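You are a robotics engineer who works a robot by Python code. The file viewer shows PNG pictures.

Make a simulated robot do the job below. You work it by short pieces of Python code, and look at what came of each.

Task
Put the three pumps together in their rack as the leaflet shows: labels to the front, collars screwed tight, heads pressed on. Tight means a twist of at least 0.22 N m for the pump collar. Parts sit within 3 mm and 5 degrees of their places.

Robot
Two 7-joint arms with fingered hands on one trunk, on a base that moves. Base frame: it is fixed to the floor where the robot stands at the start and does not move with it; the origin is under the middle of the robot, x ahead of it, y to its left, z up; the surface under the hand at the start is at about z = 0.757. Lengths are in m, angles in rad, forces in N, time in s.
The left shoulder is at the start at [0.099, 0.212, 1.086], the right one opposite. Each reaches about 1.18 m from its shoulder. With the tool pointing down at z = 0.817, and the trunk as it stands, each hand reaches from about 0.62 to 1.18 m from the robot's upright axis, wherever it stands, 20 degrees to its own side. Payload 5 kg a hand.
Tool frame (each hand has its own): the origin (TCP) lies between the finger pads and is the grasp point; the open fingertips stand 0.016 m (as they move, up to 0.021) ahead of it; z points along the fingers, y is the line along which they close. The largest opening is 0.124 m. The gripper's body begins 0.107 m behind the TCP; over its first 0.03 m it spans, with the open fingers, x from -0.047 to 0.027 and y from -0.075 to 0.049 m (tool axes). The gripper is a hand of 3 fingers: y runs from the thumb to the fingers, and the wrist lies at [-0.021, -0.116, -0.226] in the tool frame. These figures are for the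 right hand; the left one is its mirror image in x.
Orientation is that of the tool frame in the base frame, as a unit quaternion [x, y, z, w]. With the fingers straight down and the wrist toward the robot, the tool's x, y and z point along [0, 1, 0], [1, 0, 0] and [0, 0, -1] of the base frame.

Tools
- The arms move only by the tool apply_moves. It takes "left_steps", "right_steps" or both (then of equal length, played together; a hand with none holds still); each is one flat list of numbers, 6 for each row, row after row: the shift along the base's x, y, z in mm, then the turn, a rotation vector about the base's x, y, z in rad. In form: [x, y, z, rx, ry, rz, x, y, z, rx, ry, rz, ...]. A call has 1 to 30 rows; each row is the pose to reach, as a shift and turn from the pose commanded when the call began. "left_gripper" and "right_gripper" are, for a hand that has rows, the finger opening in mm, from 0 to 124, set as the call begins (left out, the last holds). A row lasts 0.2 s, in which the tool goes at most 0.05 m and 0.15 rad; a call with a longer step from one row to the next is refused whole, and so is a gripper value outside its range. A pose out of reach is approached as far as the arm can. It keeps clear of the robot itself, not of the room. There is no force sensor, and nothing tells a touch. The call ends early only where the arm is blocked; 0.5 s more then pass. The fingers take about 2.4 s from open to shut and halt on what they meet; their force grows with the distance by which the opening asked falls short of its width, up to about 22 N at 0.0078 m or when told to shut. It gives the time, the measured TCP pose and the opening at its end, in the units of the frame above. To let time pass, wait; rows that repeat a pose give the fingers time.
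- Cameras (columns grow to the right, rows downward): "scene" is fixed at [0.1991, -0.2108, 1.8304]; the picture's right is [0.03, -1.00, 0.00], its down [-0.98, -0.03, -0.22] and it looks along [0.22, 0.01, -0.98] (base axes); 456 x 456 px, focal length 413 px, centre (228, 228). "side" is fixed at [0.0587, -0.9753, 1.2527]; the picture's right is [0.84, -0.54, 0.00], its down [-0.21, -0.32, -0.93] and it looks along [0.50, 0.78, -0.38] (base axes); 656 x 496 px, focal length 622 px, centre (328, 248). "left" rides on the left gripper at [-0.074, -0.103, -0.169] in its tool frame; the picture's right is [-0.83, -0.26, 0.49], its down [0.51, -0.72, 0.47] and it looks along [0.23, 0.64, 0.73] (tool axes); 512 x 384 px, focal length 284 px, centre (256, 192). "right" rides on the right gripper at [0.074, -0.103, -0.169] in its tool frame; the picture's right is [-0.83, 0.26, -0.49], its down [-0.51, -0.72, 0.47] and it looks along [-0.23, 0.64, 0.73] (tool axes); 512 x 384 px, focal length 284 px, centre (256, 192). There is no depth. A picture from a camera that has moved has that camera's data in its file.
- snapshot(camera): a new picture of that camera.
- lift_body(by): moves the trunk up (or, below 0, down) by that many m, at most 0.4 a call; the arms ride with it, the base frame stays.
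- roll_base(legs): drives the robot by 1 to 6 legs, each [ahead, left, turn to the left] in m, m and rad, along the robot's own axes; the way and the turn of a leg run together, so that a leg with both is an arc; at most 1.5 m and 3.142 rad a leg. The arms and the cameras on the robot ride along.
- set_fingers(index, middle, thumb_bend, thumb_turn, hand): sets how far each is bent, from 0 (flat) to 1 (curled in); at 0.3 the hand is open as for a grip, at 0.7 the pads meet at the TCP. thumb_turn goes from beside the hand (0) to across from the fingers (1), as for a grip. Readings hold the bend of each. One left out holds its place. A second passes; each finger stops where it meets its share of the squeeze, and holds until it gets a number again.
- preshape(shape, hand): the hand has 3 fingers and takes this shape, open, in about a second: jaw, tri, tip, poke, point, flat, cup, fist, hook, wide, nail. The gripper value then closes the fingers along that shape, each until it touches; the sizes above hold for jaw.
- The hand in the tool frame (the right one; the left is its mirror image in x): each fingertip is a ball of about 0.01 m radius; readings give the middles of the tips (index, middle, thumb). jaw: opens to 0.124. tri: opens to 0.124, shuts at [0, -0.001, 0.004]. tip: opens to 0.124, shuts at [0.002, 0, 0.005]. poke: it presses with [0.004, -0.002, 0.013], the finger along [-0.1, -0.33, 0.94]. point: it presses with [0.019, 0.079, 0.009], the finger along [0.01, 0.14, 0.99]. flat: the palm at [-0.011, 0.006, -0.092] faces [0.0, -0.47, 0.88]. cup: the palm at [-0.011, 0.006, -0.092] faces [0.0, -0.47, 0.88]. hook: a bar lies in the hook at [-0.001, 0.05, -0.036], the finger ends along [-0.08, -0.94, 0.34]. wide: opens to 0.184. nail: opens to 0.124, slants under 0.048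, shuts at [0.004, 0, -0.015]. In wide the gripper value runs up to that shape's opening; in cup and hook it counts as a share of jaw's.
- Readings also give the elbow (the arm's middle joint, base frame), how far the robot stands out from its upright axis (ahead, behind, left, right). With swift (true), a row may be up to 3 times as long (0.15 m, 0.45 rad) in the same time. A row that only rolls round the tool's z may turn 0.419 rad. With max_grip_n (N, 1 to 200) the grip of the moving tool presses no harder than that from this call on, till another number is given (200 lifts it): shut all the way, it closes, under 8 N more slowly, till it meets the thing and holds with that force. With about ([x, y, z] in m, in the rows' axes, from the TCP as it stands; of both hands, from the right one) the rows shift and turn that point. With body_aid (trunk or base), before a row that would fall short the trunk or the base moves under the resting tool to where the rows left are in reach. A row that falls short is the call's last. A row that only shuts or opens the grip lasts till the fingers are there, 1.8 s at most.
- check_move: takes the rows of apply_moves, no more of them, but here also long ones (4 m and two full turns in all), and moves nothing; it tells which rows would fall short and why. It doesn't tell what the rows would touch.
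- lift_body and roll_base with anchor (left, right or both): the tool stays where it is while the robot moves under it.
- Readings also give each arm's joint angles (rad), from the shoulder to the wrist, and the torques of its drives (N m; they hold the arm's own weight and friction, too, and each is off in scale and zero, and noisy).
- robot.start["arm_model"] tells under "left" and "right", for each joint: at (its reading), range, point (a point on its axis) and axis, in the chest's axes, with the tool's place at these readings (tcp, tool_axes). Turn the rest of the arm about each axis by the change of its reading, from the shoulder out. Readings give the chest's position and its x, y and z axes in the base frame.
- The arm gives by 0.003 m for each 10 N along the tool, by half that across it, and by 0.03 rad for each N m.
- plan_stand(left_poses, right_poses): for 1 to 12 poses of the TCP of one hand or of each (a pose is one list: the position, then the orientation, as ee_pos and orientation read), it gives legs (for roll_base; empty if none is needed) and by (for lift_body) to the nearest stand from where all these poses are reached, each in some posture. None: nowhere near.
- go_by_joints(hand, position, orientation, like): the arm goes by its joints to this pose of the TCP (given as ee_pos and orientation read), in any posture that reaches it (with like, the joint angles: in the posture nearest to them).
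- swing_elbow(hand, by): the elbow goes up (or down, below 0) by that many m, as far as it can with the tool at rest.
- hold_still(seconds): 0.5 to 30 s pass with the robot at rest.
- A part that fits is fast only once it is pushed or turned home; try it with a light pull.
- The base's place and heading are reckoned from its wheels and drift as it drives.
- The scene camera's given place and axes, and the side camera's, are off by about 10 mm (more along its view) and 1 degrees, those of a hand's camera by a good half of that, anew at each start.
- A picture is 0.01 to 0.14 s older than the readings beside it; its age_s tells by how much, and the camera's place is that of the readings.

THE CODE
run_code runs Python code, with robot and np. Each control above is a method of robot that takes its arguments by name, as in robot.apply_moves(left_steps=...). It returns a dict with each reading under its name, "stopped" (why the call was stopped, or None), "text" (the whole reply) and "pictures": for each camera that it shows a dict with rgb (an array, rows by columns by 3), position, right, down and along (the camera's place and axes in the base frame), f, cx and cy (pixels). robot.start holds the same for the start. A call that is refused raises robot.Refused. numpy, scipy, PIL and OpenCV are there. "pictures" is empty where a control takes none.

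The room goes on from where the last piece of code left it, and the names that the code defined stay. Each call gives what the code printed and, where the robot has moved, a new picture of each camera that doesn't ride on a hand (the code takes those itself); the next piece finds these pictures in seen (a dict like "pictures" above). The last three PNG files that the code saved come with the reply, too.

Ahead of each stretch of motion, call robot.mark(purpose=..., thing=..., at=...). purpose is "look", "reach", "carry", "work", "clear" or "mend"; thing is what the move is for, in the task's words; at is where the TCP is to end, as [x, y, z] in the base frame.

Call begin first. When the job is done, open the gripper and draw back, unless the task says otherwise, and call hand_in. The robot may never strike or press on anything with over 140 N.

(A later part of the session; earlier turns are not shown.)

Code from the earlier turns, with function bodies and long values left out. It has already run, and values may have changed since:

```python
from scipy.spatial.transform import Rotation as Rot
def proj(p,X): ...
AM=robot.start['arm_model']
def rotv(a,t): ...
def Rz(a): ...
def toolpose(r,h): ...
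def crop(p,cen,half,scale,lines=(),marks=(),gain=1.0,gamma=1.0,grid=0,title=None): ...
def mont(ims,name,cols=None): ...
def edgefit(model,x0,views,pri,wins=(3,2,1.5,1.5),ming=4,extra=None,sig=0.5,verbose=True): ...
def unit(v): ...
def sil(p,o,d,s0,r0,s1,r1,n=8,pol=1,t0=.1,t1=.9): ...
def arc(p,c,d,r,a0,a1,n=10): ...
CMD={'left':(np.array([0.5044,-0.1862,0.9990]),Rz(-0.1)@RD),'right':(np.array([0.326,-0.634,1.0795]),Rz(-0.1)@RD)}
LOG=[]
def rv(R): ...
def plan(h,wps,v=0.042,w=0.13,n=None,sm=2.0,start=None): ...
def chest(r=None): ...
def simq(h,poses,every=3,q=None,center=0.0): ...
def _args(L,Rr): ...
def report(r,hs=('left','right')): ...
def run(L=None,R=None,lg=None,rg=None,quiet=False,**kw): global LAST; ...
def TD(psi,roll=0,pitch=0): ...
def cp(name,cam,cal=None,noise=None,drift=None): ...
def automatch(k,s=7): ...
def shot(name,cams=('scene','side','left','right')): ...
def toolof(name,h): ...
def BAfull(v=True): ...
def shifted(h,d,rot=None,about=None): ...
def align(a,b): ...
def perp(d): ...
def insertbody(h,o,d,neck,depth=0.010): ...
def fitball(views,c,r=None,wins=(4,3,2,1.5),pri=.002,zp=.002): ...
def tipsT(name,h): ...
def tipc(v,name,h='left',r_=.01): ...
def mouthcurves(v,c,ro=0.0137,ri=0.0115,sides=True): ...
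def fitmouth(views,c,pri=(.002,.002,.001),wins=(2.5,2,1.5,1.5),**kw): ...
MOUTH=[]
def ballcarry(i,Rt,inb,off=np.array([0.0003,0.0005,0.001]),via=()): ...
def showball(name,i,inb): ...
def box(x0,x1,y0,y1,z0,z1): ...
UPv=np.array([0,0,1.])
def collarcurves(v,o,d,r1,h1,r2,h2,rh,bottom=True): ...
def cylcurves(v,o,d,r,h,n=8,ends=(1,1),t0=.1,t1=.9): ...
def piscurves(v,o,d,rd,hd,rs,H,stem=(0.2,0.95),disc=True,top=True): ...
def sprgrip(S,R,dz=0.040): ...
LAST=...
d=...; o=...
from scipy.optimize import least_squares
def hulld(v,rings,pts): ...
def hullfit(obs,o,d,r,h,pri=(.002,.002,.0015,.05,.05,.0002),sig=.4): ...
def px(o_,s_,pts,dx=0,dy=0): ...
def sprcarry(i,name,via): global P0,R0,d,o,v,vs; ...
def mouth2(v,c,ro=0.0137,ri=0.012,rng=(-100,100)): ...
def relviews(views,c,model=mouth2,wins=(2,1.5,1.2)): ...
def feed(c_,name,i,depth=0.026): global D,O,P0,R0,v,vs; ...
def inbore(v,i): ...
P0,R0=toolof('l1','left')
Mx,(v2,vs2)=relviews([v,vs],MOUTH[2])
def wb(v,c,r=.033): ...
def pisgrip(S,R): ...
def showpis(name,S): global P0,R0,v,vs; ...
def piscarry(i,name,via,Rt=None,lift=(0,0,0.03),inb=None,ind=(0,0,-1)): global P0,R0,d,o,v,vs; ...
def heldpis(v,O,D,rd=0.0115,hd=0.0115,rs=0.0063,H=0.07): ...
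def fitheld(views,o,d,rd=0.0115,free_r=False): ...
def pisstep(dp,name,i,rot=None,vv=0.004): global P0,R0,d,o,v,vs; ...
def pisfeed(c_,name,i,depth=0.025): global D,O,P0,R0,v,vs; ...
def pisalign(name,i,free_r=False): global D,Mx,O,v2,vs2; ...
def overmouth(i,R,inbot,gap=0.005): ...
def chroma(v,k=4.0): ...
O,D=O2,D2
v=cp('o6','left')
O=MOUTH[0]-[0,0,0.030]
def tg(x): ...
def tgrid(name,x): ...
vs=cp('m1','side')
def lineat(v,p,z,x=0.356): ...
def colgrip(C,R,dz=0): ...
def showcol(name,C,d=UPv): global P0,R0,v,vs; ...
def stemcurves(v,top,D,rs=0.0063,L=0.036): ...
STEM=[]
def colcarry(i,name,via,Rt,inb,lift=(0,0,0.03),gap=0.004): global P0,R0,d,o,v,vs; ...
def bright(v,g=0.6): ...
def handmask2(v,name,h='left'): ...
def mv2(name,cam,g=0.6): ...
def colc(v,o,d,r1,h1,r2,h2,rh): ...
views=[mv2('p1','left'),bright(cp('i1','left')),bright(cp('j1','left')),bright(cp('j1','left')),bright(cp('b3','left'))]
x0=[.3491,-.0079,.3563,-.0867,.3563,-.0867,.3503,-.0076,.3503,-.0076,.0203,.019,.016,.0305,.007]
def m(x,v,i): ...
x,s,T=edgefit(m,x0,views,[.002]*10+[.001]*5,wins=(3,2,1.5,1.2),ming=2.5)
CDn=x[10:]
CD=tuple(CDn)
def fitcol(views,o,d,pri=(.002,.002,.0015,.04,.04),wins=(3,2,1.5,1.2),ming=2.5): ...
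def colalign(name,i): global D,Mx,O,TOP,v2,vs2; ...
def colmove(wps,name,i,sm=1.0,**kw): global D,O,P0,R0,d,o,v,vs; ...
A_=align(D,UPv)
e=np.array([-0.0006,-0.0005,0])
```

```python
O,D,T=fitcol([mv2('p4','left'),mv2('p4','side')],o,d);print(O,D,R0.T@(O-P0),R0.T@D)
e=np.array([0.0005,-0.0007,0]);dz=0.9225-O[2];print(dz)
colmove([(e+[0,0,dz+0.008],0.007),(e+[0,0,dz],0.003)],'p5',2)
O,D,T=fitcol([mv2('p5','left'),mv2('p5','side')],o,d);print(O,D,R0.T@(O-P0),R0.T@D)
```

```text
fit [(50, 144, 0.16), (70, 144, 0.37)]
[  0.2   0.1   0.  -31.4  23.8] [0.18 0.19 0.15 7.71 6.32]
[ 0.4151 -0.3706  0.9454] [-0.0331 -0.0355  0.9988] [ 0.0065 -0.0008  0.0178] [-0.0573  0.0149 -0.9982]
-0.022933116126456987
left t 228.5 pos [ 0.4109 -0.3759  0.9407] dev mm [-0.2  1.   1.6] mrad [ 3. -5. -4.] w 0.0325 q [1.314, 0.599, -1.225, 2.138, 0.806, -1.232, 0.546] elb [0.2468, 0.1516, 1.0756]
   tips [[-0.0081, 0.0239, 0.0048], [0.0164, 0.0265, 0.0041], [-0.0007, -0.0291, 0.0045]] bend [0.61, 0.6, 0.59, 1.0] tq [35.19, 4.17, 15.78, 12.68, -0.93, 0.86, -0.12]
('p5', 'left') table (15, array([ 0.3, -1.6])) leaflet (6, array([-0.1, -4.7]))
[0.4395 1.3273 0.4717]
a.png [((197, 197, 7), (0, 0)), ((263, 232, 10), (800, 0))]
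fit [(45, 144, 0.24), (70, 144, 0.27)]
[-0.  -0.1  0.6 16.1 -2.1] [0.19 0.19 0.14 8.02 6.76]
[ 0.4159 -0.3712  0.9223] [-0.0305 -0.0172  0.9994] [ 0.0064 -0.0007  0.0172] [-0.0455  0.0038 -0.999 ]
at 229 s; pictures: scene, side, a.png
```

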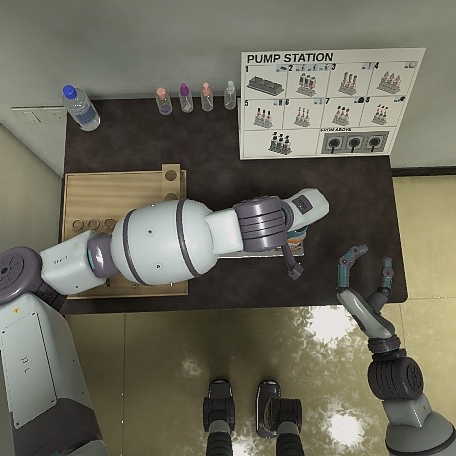

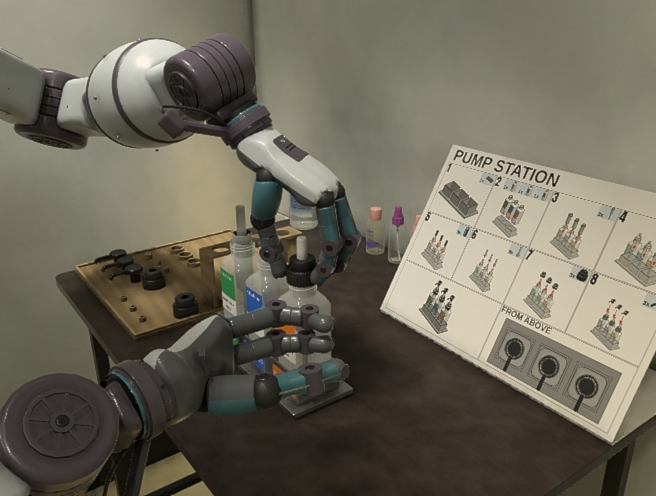

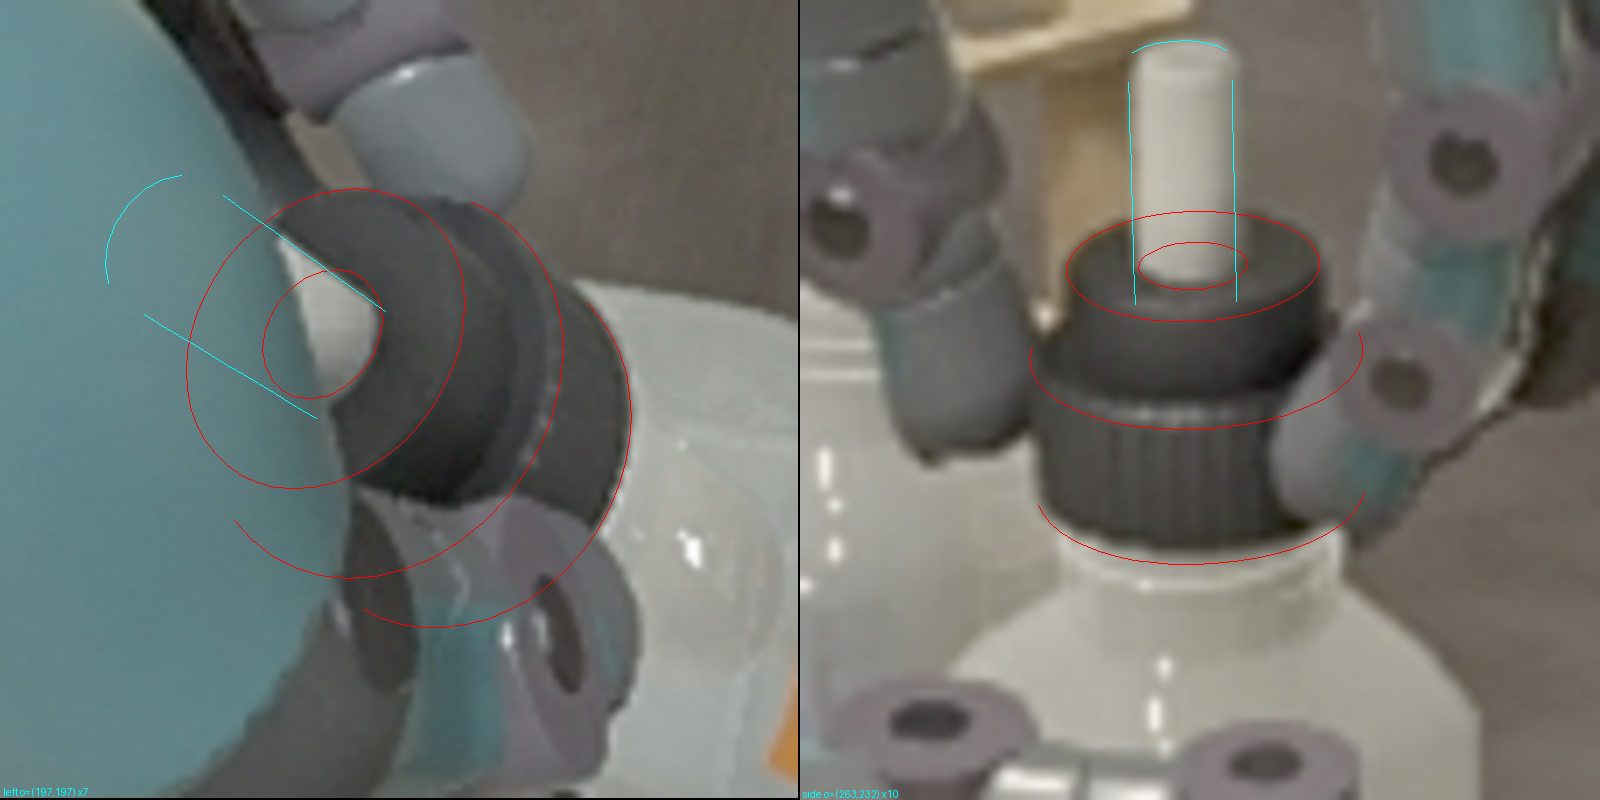

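```python
inO=np.array([0.0062,-0.0008,0.0176]);inD=unit([-0.022,0.005,-1]);O=P0+R0@inO;D=R0@inD;print(O,D)
colmove([([0,0,-0.003],0.002)],'p6',2)
```

```text
[ 0.4157 -0.3712  0.9219] [-0.0118 -0.0031  0.9999]
left t 229.3 pos [ 0.4102 -0.3755  0.936 ] dev mm [-0.9  1.4 -0.1] mrad [ 3. -5. -4.] w 0.0323 q [1.311, 0.599, -1.227, 2.136, 0.803, -1.229, 0.545] elb [0.2487, 0.154, 1.0753]
   tips [[-0.0081, 0.0239, 0.0048], [0.0149, 0.0265, 0.0044], [-0.0007, -0.0291, 0.0045]] bend [0.61, 0.6, 0.59, 1.0] tq [34.9, 5.27, 15.44, 11.88, -0.96, 0.84, -0.03]
('p6', 'left') table (15, array([-0.3, -1.3])) leaflet (6, array([ 0.2, -3.3]))
[0.4083 1.1863 1.3229]
a.png [((198, 197, 7), (0, 0)), ((263, 233, 10), (800, 0))]
at 229 s; pictures: scene, side, a.png
```

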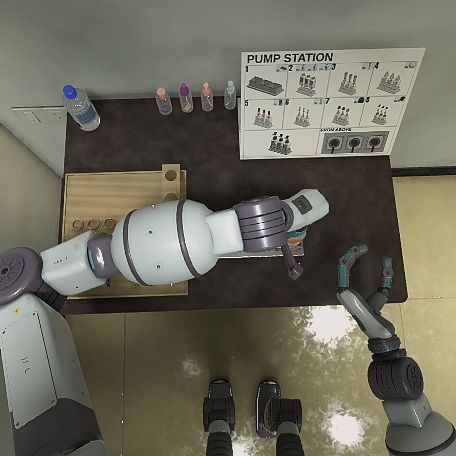

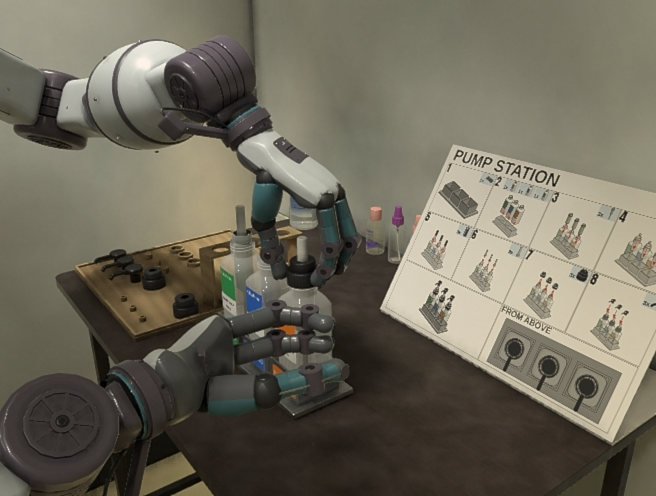

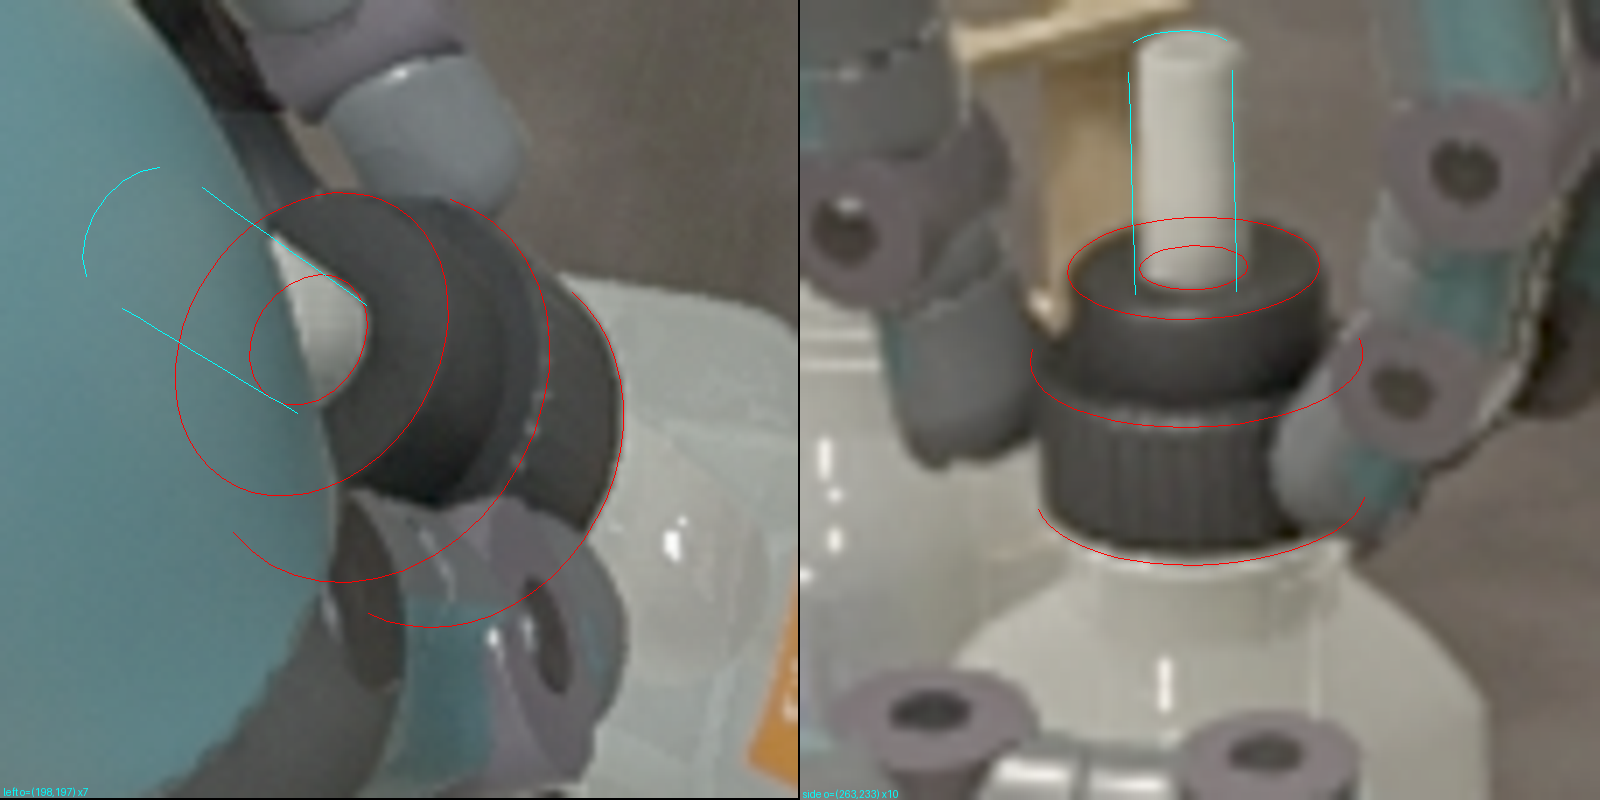

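```python
colmove([([0,0,-0.003],0.002)],'p7',2)
```

```text
left t 230.2 pos [ 0.4105 -0.3764  0.936 ] dev mm [-0.6  0.5  2.9] mrad [ 3. -5. -4.] w 0.031 q [1.309, 0.597, -1.227, 2.135, 0.799, -1.225, 0.545] elb [0.2483, 0.1512, 1.0759]
   tips [[-0.0095, 0.0245, 0.0054], [0.0151, 0.0257, 0.004], [-0.0003, -0.0281, 0.004]] bend [0.6, 0.59, 0.59, 1.0] tq [32.21, 4.63, 13.32, 10.43, -0.83, 0.12, -0.19]
('p7', 'left') table (15, array([-0.5, -1.1])) leaflet (6, array([-0.2, -2.6]))
[0.3392 0.5534 2.9311]
a.png [((198, 197, 7), (0, 0)), ((263, 235, 10), (800, 0))]
at 230 s; pictures: scene, side, a.png
```

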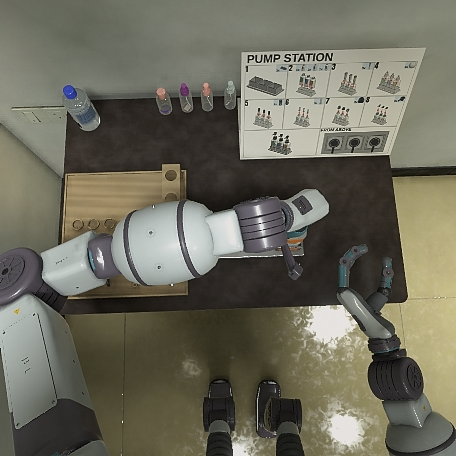

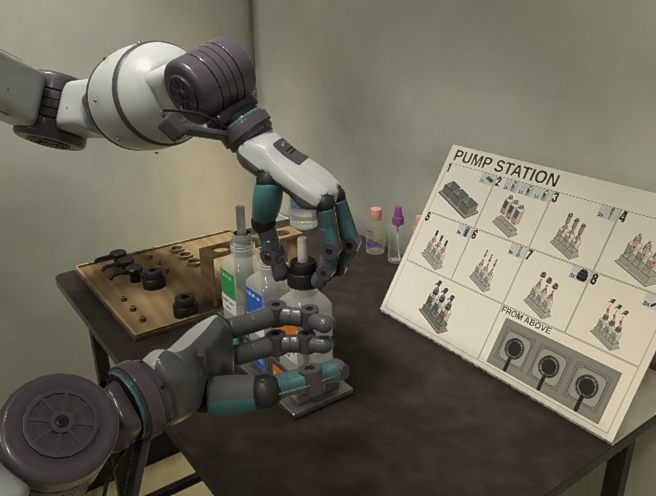

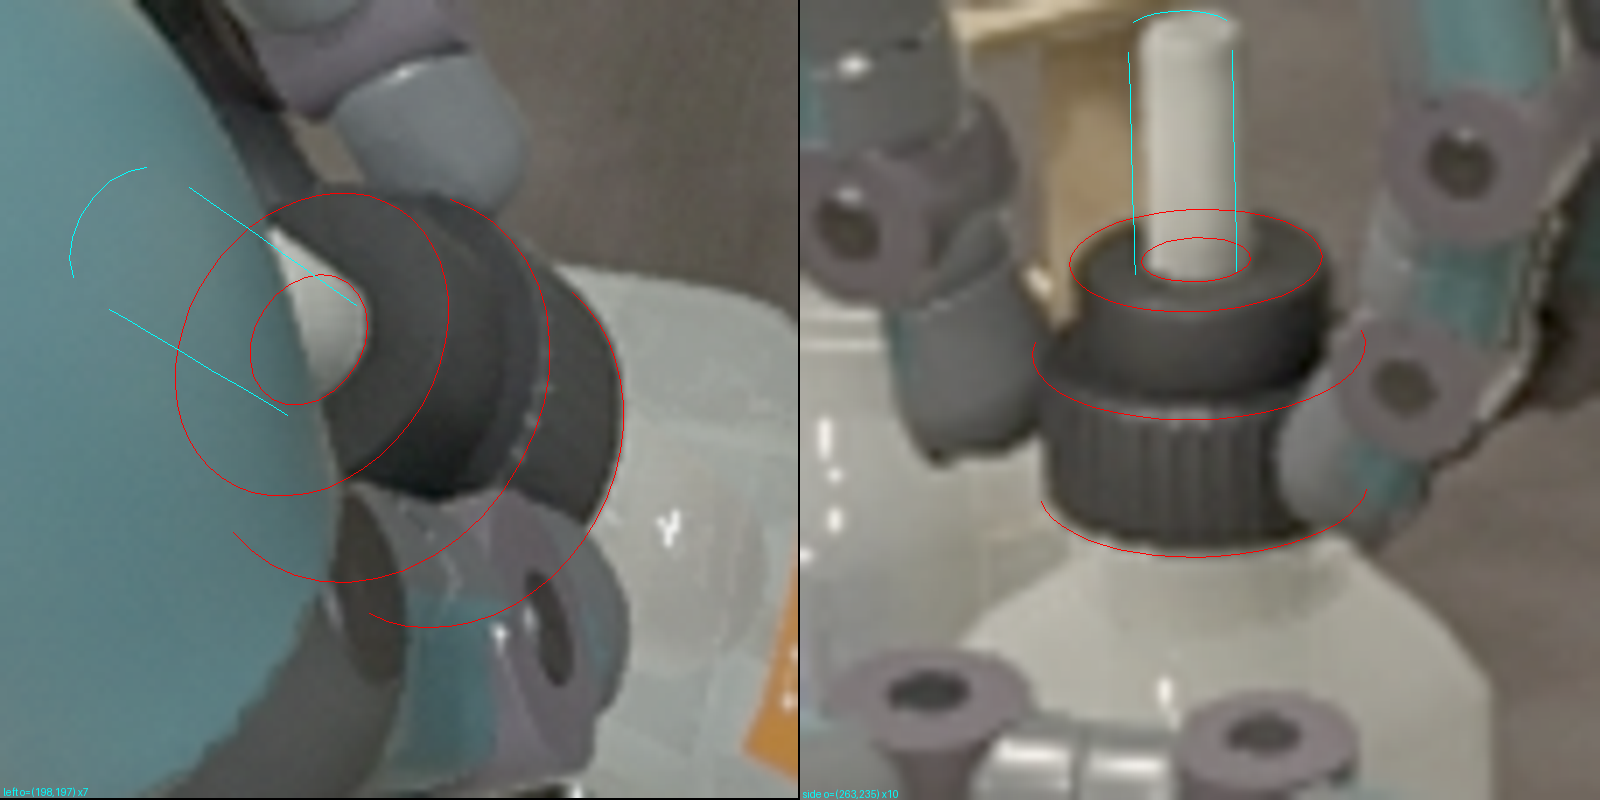

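```python
ss=[robot.snapshot(camera='side') for _ in range(6)]
print([k for k in ss[0] if k!='pictures']);
for s_ in ss:print(s_.get('time_s'),s_.get('left_joint torques'),s_.get('left_joint angles'))
print(len(LOG))
```

```text
['stopped', 'text', 'taken']
None None None
None None None
None None None
None None None
None None None
None None None
93
at 230 s; pictures: none, as the robot has not moved
```

```python
def fkall(h,q):
    m=AM[h];R=np.eye(3);t=np.zeros(3);P=[];A=[];Rs_=[]
    for i in range(7):
        p=np.array(m['point'][i]);a=unit(np.array(m['axis'][i]))
        P.append(R@p+t);A.append(R@a);Ri=rotv(a,q[i]-m['at'][i]);t=R@(p-Ri@p)+t;R=R@Ri;Rs_.append(R)
    return np.array(P),np.array(A),Rs_,R@np.array(m['tcp'])+t
def greg(r,h='left'):
    C,Cr=chest(r);P,A,Rs_,tcp=fkall(h,np.array(r[h+'_joint angles']));g=Cr.T@[0,0,9.81];Y=np.zeros((7,21))
    for i in range(7):
        for k in range(i,7):Y[i,3*k:3*k+3]=np.cross(g,A[i])@Rs_[k]
    return Y
rows_=[r_ for t,c,r_ in LOG if 'left_joint torques' in r_ and t>8 and t<229.5]
Ys=np.array([greg(r_) for r_ in rows_]);Ts=np.array([r_['left_joint torques'] for r_ in rows_]);tt=np.array([r_['time_s'] for r_ in rows_])
def fitg(Ys,Ts,keep):
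    sig=np.array([.45,.45,.45,.45,.08,.08,.05])
    def f(x):
        pr=(Ys@x[:21])*(1+x[21:28])+x[28:35]
        return np.r_[(((pr-Ts)/sig)[keep]).ravel(),x[:21]/3,x[21:28]/.05,x[28:35]/sig/3]
    s=least_squares(f,np.zeros(35),loss='soft_l1');x=s.x
    return x,(Ts-((Ys@x[:21])*(1+x[21:28])+x[28:35]))
keep=np.ones(len(Ts),bool);keep[(tt>17)&(tt<60)]=False
for it in range(3):
    GX,res=fitg(Ys,Ts,keep);sd=1.48*np.median(np.abs(res[keep]),0);keep=(np.abs(res/sd).max(1)<3.3)&~((tt>17)&(tt<60));print(keep.sum(),sd)
print(GX[21:]);TSD=res[keep].std(0);print(TSD);print(np.round(np.corrcoef(res[keep].T),2))
def wrench(rs,pt,h='left',pri=(8,8,15,.4,.4,1.0)):
    "force and moment that the hand puts on the thing, about pt (base axes)"
    rs=rs if isinstance(rs,list) else [rs];H=np.diag(1/np.array(pri,float)**2);b=np.zeros(6)
    for r in rs:
        C,Cr=chest(r);P,A,Rs_,tcp=fkall(h,np.array(r[h+'_joint angles']));A=A@Cr.T;P=P@Cr.T+C;tcp=Cr@tcp+C
        p=tcp+(pt-toolpose(r,h)[0])
        J=np.c_[np.cross(A,p-P),A]*(1+GX[21:28])[:,None]/TSD[:,None]
        e=(np.array(r[h+'_joint torques'])-(greg(r,h)@GX[:21])*(1+GX[21:28])-GX[28:35])/TSD
        H=H+J.T@J;b=b+J.T@e
    S=np.linalg.inv(H);return S@b,np.sqrt(np.diag(S))
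for t,c,r_ in LOG[-6:]:
    w_,s_=wrench(r_,toolpose(r_,'left')[0]+R0@[0.006,0,0.005]);print(t,np.round(w_,2),np.round(s_,2))
```

```text
70 [0.5487 0.4398 0.5339 0.4443 0.0898 0.075  0.0479]
70 [0.4808 0.4194 0.4908 0.4059 0.0917 0.0719 0.0485]
70 [0.4808 0.4194 0.4908 0.4059 0.0917 0.0719 0.0485]
[-0.021  -0.0376  0.0109  0.0074  0.0017  0.061  -0.0108  0.1022  1.4942 -0.4483  4.3596 -0.3392 -0.3646 -0.1647]
[0.4749 0.3907 0.4241 0.3804 0.0803 0.0694 0.0522]
[[ 1.    0.    0.02  0.02  0.06 -0.08 -0.09]
 [ 0.    1.   -0.19 -0.27 -0.05 -0.23 -0.07]
 [ 0.02 -0.19  1.    0.17 -0.1   0.27  0.19]
 [ 0.02 -0.27  0.17  1.   -0.26  0.15  0.22]
 [ 0.06 -0.05 -0.1  -0.26  1.   -0.05 -0.21]
 [-0.08 -0.23  0.27  0.15 -0.05  1.    0.24]
 [-0.09 -0.07  0.19  0.22 -0.21  0.24  1.  ]]
221.6 [ 0.98 -0.31 -0.55  0.02  0.05  0.04] [0.92 0.76 0.9  0.19 0.22 0.11]
225.0 [-0.12 -0.49 -0.71 -0.05 -0.07  0.15] [0.8  0.87 0.73 0.21 0.2  0.11]
226.8 [ 0.25  0.34 -0.14 -0.12  0.16 -0.15] [0.81 0.86 0.72 0.21 0.2  0.11]
228.5 [-0.48  0.03  1.06  0.09 -0.13  0.02] [0.82 0.86 0.71 0.21 0.2  0.11]
229.3 [ 0.56  1.11 -0.3  -0.3   0.01 -0.03] [0.82 0.86 0.71 0.21 0.2  0.11]
230.2 [ 1.16 -1.24 -5.15  0.4   0.1   0.03] [0.82 0.86 0.71 0.21 0.2  0.12]
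at 230 s; pictures: none, as the robot has not moved
```

```python
def yawof(R):return float(np.degrees(np.arctan2(R[1,1],R[0,1])))
def twist(deg,ax,dz=0.0,w=0.14,sm=1.5,h='left',Rend=None,dxy=(0,0),start=None):
    "rows that turn the hand about the upright through ax (commanded frame)"
    p0,R0_=start or CMD[h];T=abs(np.radians(deg))/w;sm=min(sm,T);N=max(int(np.ceil(T+sm-1e-6)),1);out=[]
    for k in range(1,N+1):
        f=np.clip((k*(T+sm)/N-np.linspace(0,sm,15))/T,0,1).mean() if k<N else 1.0
        Z=Rz(deg*f);R_=Z@R0_
        if Rend is not None:R_=Rot.from_rotvec(f*rv(Rend@(Rz(deg)@R0_).T)).as_matrix()@R_
        out.append((ax+Z@(p0-ax)+np.r_[dxy,dz]*f,R_))
    return out
def look(name,i,z=None):
    global v,vs,P0,R0
    shot(name,('scene','side','left'));automatch((name,'left'));BAfull(None)
    v=cp(name,'left');vs=cp(name,'side');P0,R0=toolof(name,'left');print('yaw',round(yawof(R0),1),(P0-CMD['left'][0])*1000)
    o=P0+R0@inO;d=R0@inD;w_,s_=wrench(LAST,toolpose(LAST,'left')[0]+R0@(inO-[0,0,0.012]));print('collar',o,'wrench',np.round(w_,2))
    c=np.r_[MOUTH[i][:2],0.935]
    mont([crop(v,o+[0,0,.012],(57,57),7,[c_ for c_,_ in colc(v,o,d,*CD)][-4:],gamma=.6),crop(vs,c,(40,40),10,[c_ for c_,_ in colc(vs,o,d,*CD)][-4:]+[(c_,(0,255,255)) for c_,_ in stemcurves(vs,STEM[i],UPv)],gamma=.6,grid=10)],'a.png')
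def rackdiff(name,ref='p1'):
    a=cp(ref,'side');b=cp(name,'side');A_=cp(ref,'scene');B_=cp(name,'scene')
    mont([crop(a,(315,385),(50,40),6,gamma=.7,grid=20),crop(b,(315,385),(50,40),6,gamma=.7,grid=20)],'b.png')
ax=CMD['left'][0]+CMD['left'][1]@inO;print(ax,yawof(CMD['left'][1]))
PL=twist(-100,ax,-0.0008);print(len(PL));simq('left',PL,3)
c=robot.check_move(**_args(PL,None));print(c['text'])
if 'every row' in c['text']:
    robot.mark(purpose='work',thing='collar',at=[float(x) for x in PL[-1][0]])
    r=run(L=PL);look('p8',2);rackdiff('p8')
```

```text
[ 0.4152 -0.3726  0.9154] -49.99544498090265
14
l 2 [ 0.41  -0.375  0.933] [ 1.36  0.62 -1.26  2.06  1.07 -1.09  0.16] err 0.0 marg 0.45 elb [0.25 0.16 1.1 ]
l 5 [ 0.409 -0.373  0.933] [ 1.43  0.6  -1.29  1.94  1.43 -1.09 -0.39] err 0.0 marg 0.58 elb [0.27 0.15 1.12]
l 8 [ 0.41  -0.371  0.933] [ 1.46  0.53 -1.3   1.8   1.69 -1.25 -0.88] err 0.0 marg 0.71 elb [0.29 0.12 1.12]
l 11 [ 0.411 -0.368  0.932] [ 1.5   0.44 -1.32  1.67  1.82 -1.48 -1.27] err 0.0 marg 0.53 elb [0.31 0.08 1.13]
l 13 [ 0.412 -0.368  0.932] [ 1.52  0.4  -1.34  1.62  1.85 -1.57 -1.42] err 0.0 marg 0.43 elb [0.32 0.06 1.13]
every row is in reach
left fingertips at the last pose, as now bent (base frame): [[0.386, -0.371, 0.929], [0.396, -0.393, 0.928], [0.435, -0.353, 0.929]]
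left t 233.5 pos [ 0.4113 -0.3689  0.9354] dev mm [-0.4 -1.1  3.1] mrad [-6.  0.  3.] w 0.031 q [1.51, 0.4, -1.314, 1.634, 1.843, -1.585, -1.408] elb [0.3207, 0.0606, 1.1292]
   tips [[-0.0095, 0.0245, 0.0054], [0.0151, 0.0257, 0.004], [-0.0012, -0.0287, 0.0037]] bend [0.6, 0.6, 0.6, 1.0] tq [40.54, 1.58, 14.08, 9.7, 0.47, -0.57, -0.05]
('p8', 'left') table (4, array([ 0.6, -1.7])) leaflet (0, None)
yaw -149.9 [-0.1058  0.2238  2.4801]
collar [ 0.4151 -0.3725  0.9171] wrench [-0.15 -0.25 -4.55  0.2   0.15 -0.11]
a.png [((198, 197, 7), (0, 0)), ((262, 231, 10), (800, 0))]
b.png [((265, 345, 6), (0, 0)), ((265, 345, 6), (600, 0))]
at 233 s; pictures: scene, side, a.png, b.png
```

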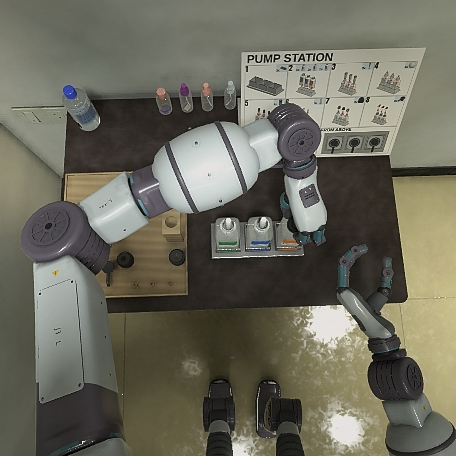

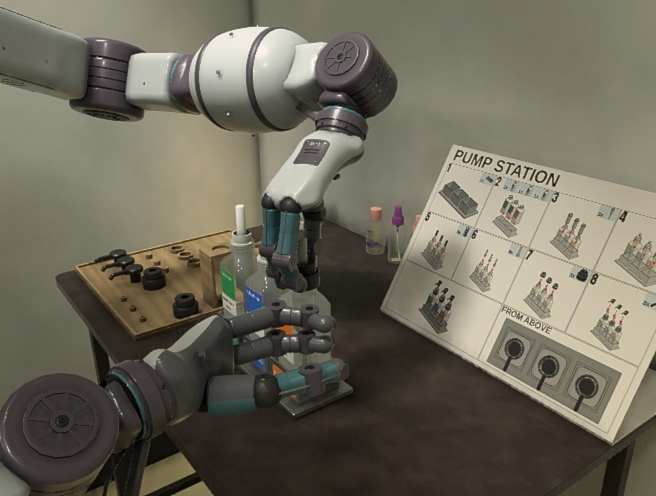

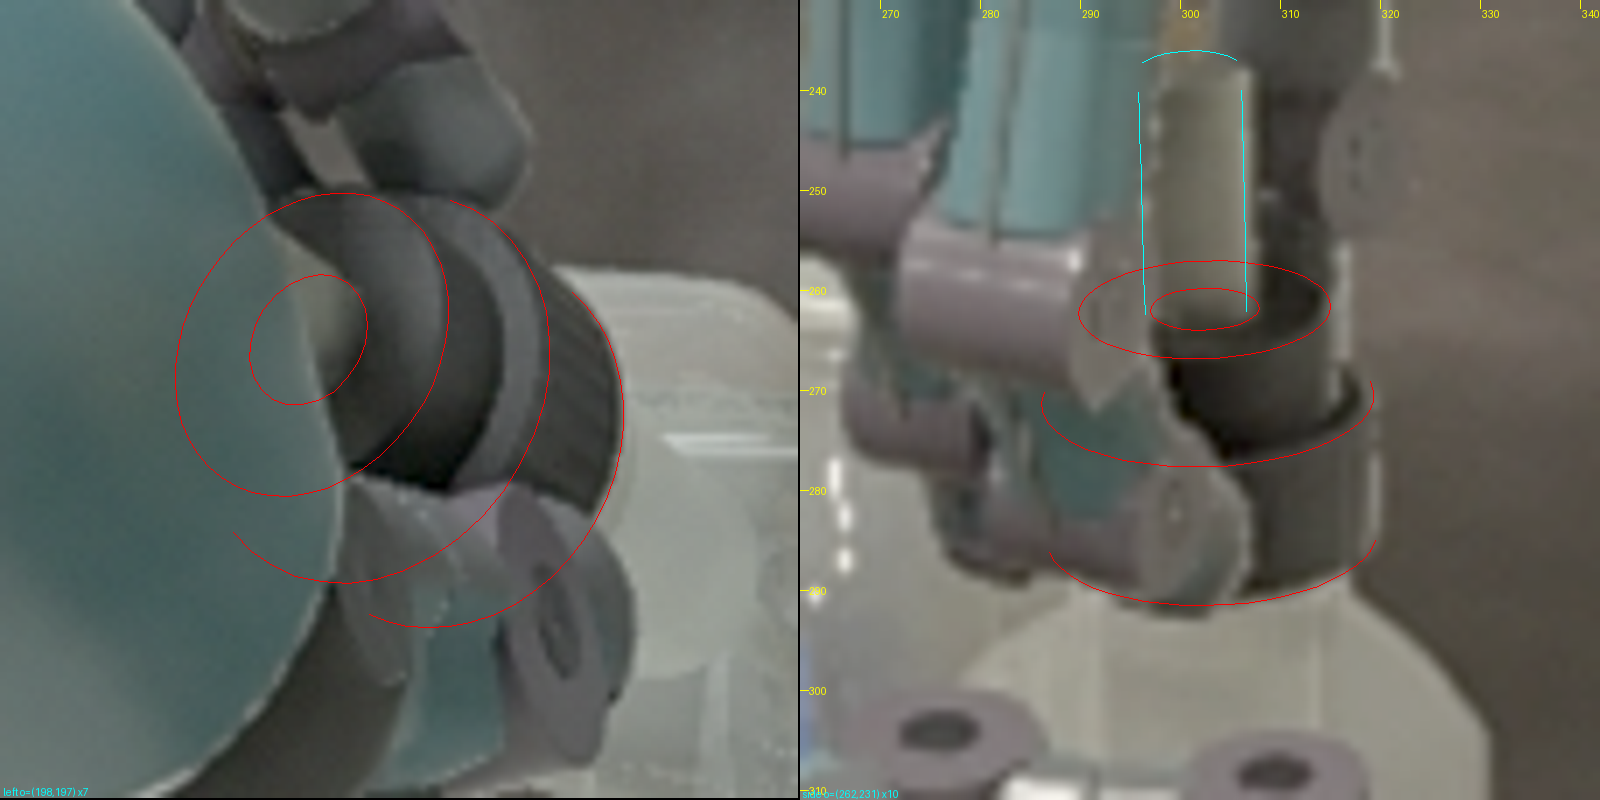

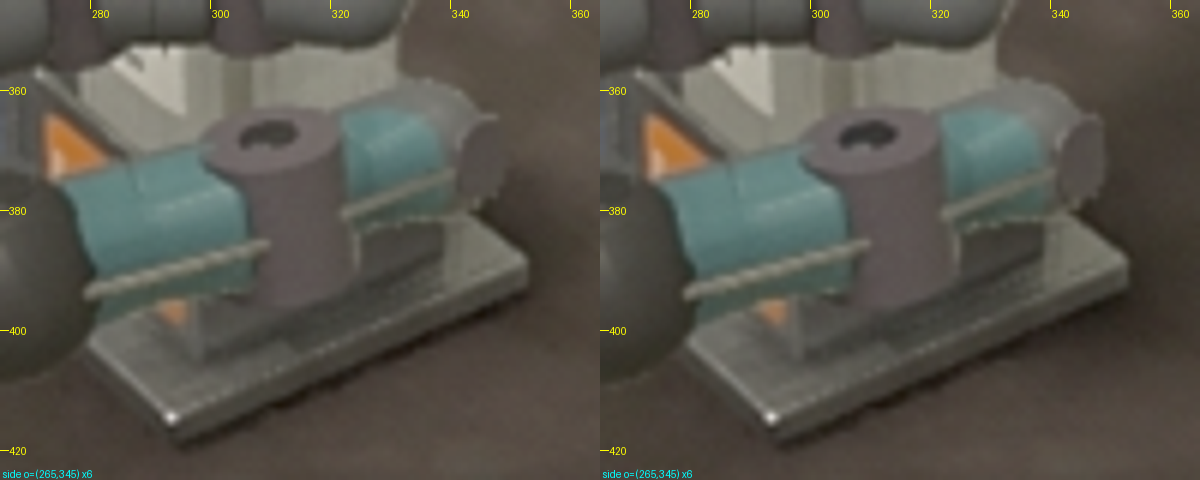

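```python
PITCH=0.004;AX=np.r_[0.4151,-0.3724,0]
def back(psi,zc,op=50,w=0.148):
    "open, swing back to yaw psi; zc is the commanded height there"
    p0,R_=CMD['left'];a=np.r_[AX[:2],p0[2]];deg=(psi-yawof(R_))%360
    end=TD(psi);pe=np.r_[AX[:2]-(end@inO)[:2],zc];pn=a+Rz(deg)@(p0-a)
    PL=[CMD['left']]+twist(deg,a,zc-p0[2],w=w,Rend=end,dxy=(pe-pn)[:2])
    c=robot.check_move(**_args(PL,None));assert 'every row' in c['text'],c['text']
    robot.mark(purpose='reach',thing='collar',at=[float(x) for x in PL[-1][0]])
    return run(L=PL,lg=op,quiet=True)
def stroke(deg,close=None,extra=0.0,w=0.14):
    p0,R_=CMD['left'];a=np.r_[AX[:2],p0[2]]
    PL=([CMD['left']]*2 if close else[])+twist(-deg,a,-PITCH*deg/360-extra,w=w)
    c=robot.check_move(**_args(PL,None));assert 'every row' in c['text'],c['text']
    robot.mark(purpose='work',thing='collar',at=[float(x) for x in PL[-1][0]])
    t0=LAST['time_s'];r=run(L=PL,**({'lg':0,'max_grip_n':close} if close else{}));print('rows',len(PL),'took',round(r['time_s']-t0,1));return r
inO=np.array([0.0055,-0.0008,0.0172]);inD=np.array([0,0,-1.])
t0=LAST['time_s'];r=back(10,0.9335);report(r,['left']);print(r['time_s']-t0)
look('p9',2)
def colfree(name,i,z):
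    "pose of the collar on its pump from the side and hand pictures"
    def m(x,v,j):
        o=x[:3];d=unit(np.r_[x[3:5],1]);r1,h1,r2,h2,rh=CD
        out=[(c,0) for c,_ in sil(v,o,d,0,r1,h1,r1,8)]+[(c,0) for c,_ in sil(v,o,d,h1,r2,h2,r2,4,t0=.5)]
        out+=[(arc(v,o,d,r1,-80,80,24),0),(arc(v,o+d*h2,d,r2,60,140,10),0),(arc(v,o+d*h2,d,r2,220,300,10),0),(arc(v,o+d*h2,d,rh-.0003,-70,70,10),0)]
        return out
    views=[mv2(name,'left',.8),mv2(name,'side',.8)]
    x,s,T=edgefit(m,[*MOUTH[i][:2],z,0,0],views,[.002,.002,.0015,.01,.01],wins=(3,2,1.5,1.2),ming=3);print('collar',x,np.round(s*1000,2))
    mont([crop(cp(name,w['cam']),x[:3]+[0,0,.015],hf,s_,[c for c,_ in m(x,w,0)],marks=list(t),gamma=.6) for w,t,hf,s_ in zip(views,T,((57,57),(33,33)),(7,12))],'b.png');return x
x=colfree('p9',2,0.9175)
```

```text
left t 239.4 pos [ 0.4159 -0.3753  0.9344] dev mm [-0.9  2.4  0.9] mrad [-2.  1. -0.] w 0.0503 q [1.234, 0.354, -1.23, 2.129, 0.332, -1.957, 1.47] elb [0.2646, 0.0458, 1.0208]
   tips [[-0.01, 0.0335, 0.0052], [0.0168, 0.0351, 0.0048], [0.0, -0.0358, 0.0039]] bend [0.54, 0.54, 0.54, 1.0] tq [35.07, -0.84, 12.75, 12.99, -1.55, -0.01, -0.08]
5.900000000000006
('p9', 'left') table (16, array([-0.5, -1.9])) leaflet (39, array([ 0.4, -2.6]))
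yaw 9.9 [0.3665 1.452  0.9396]
collar [ 0.4154 -0.371   0.9172] wrench [ 0.45 -1.6  -0.11  0.32  0.04  0.12]
a.png [((198, 197, 7), (0, 0)), ((262, 231, 10), (800, 0))]
fit [(37, 78, 0.31), (48, 78, 0.14)]
collar [ 0.414  -0.3724  0.9178 -0.003  -0.0095] [0.2  0.15 0.2  6.96 5.97]
b.png [((198, 197, 7), (0, 0)), ((269, 240, 12), (798, 0))]
at 239 s; pictures: scene, side, a.png, b.png
```

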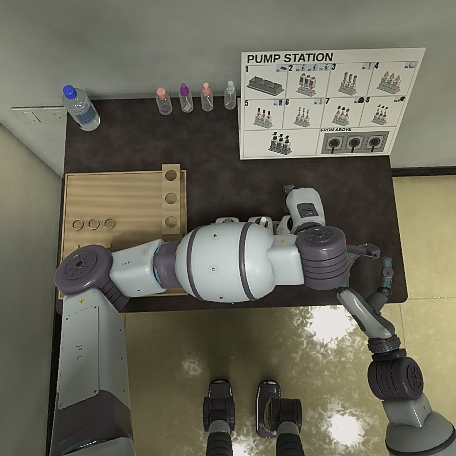

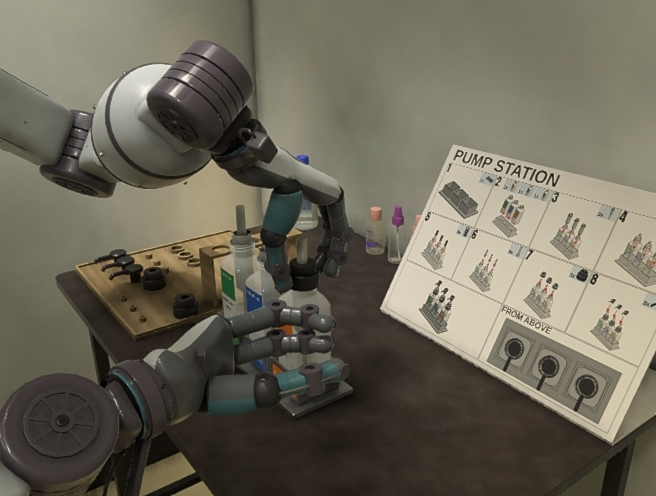

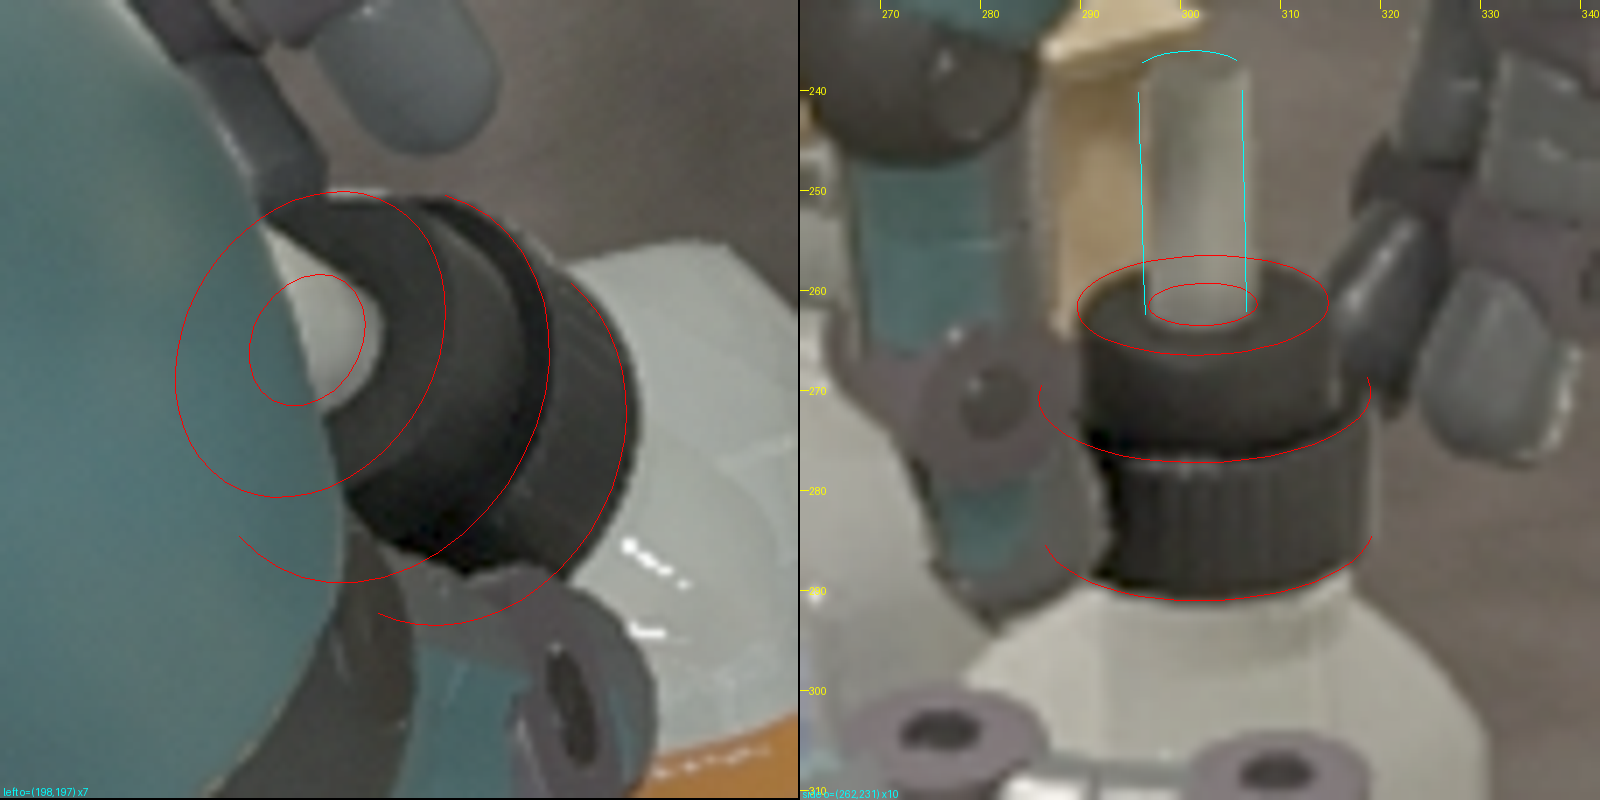

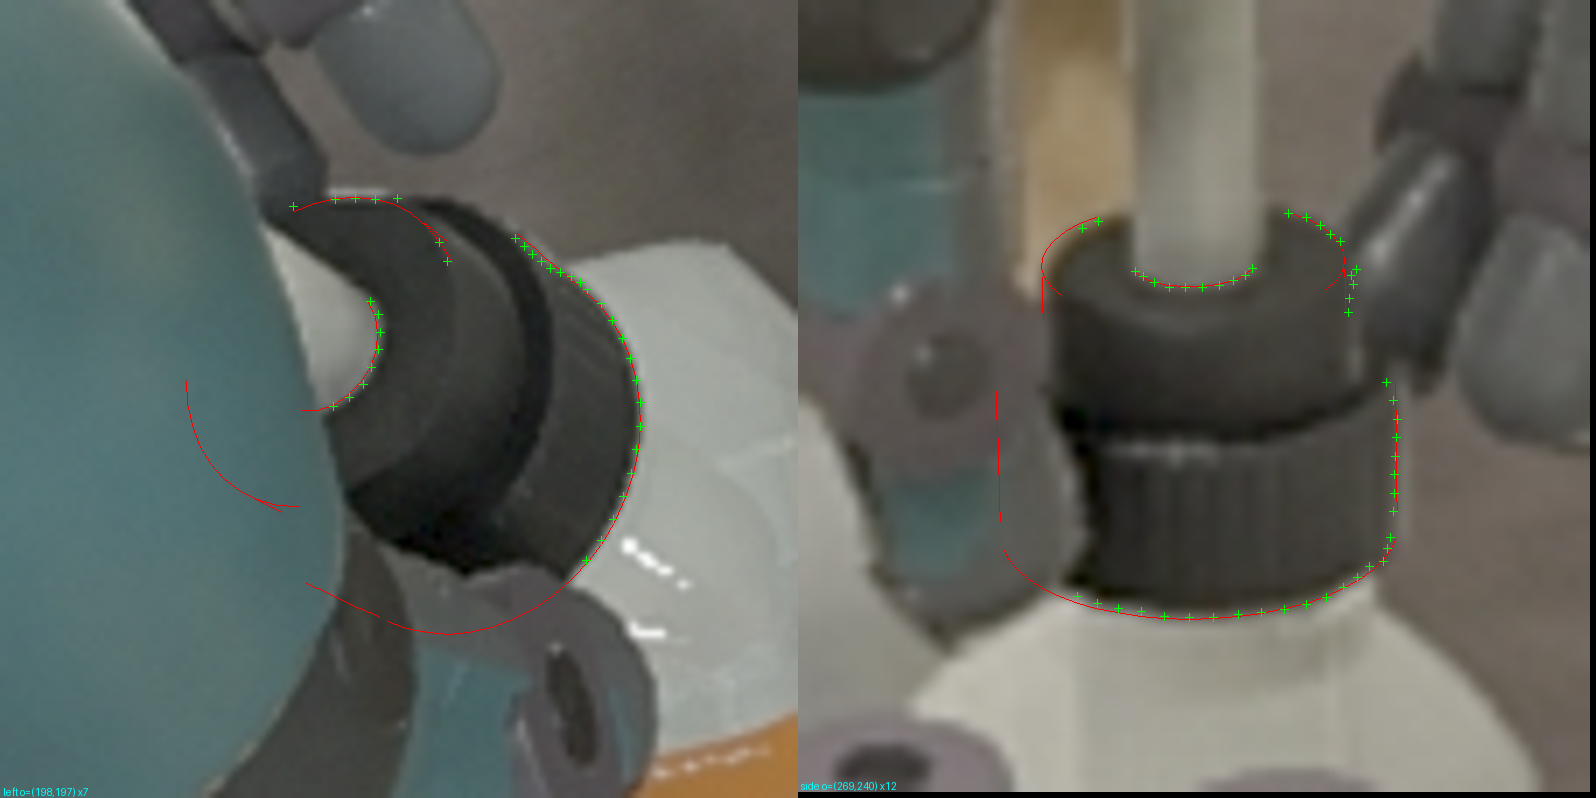

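```python
AX=np.r_[0.4141,-0.3733,0];print(CMD['left'][1].T@(np.r_[AX[:2],0.9165]-CMD['left'][0]))
r=stroke(160,close=10,extra=0.0005);look('p10',2);rackdiff('p10')
```

```text
[ 0.0048 -0.0019  0.017 ]
left t 245.4 pos [ 0.41   -0.3708  0.9329] dev mm [-0.  -0.7  1.7] mrad [-3.  2. -3.] w 0.0339 q [1.536, 0.407, -1.353, 1.642, 1.854, -1.548, -1.419] elb [0.3233, 0.0661, 1.1385]
   tips [[-0.0093, 0.0235, 0.0049], [0.0158, 0.0261, 0.0039], [0.0007, -0.029, 0.003]] bend [0.61, 0.6, 0.59, 1.0] tq [41.85, 0.44, 16.74, 10.72, 1.06, -0.32, -0.11]
rows 24 took 6.0
('p10', 'left') table (4, array([ 1.1, -1.1])) leaflet (0, None)
yaw -150.1 [0.8314 0.4138 1.2119]
collar [ 0.4143 -0.3741  0.9152] wrench [-1.17 -0.98 -0.42  0.1  -0.05 -0.11]
a.png [((198, 197, 7), (0, 0)), ((262, 231, 10), (800, 0))]
b.png [((265, 345, 6), (0, 0)), ((265, 345, 6), (600, 0))]
at 245 s; pictures: scene, side, a.png, b.png
```

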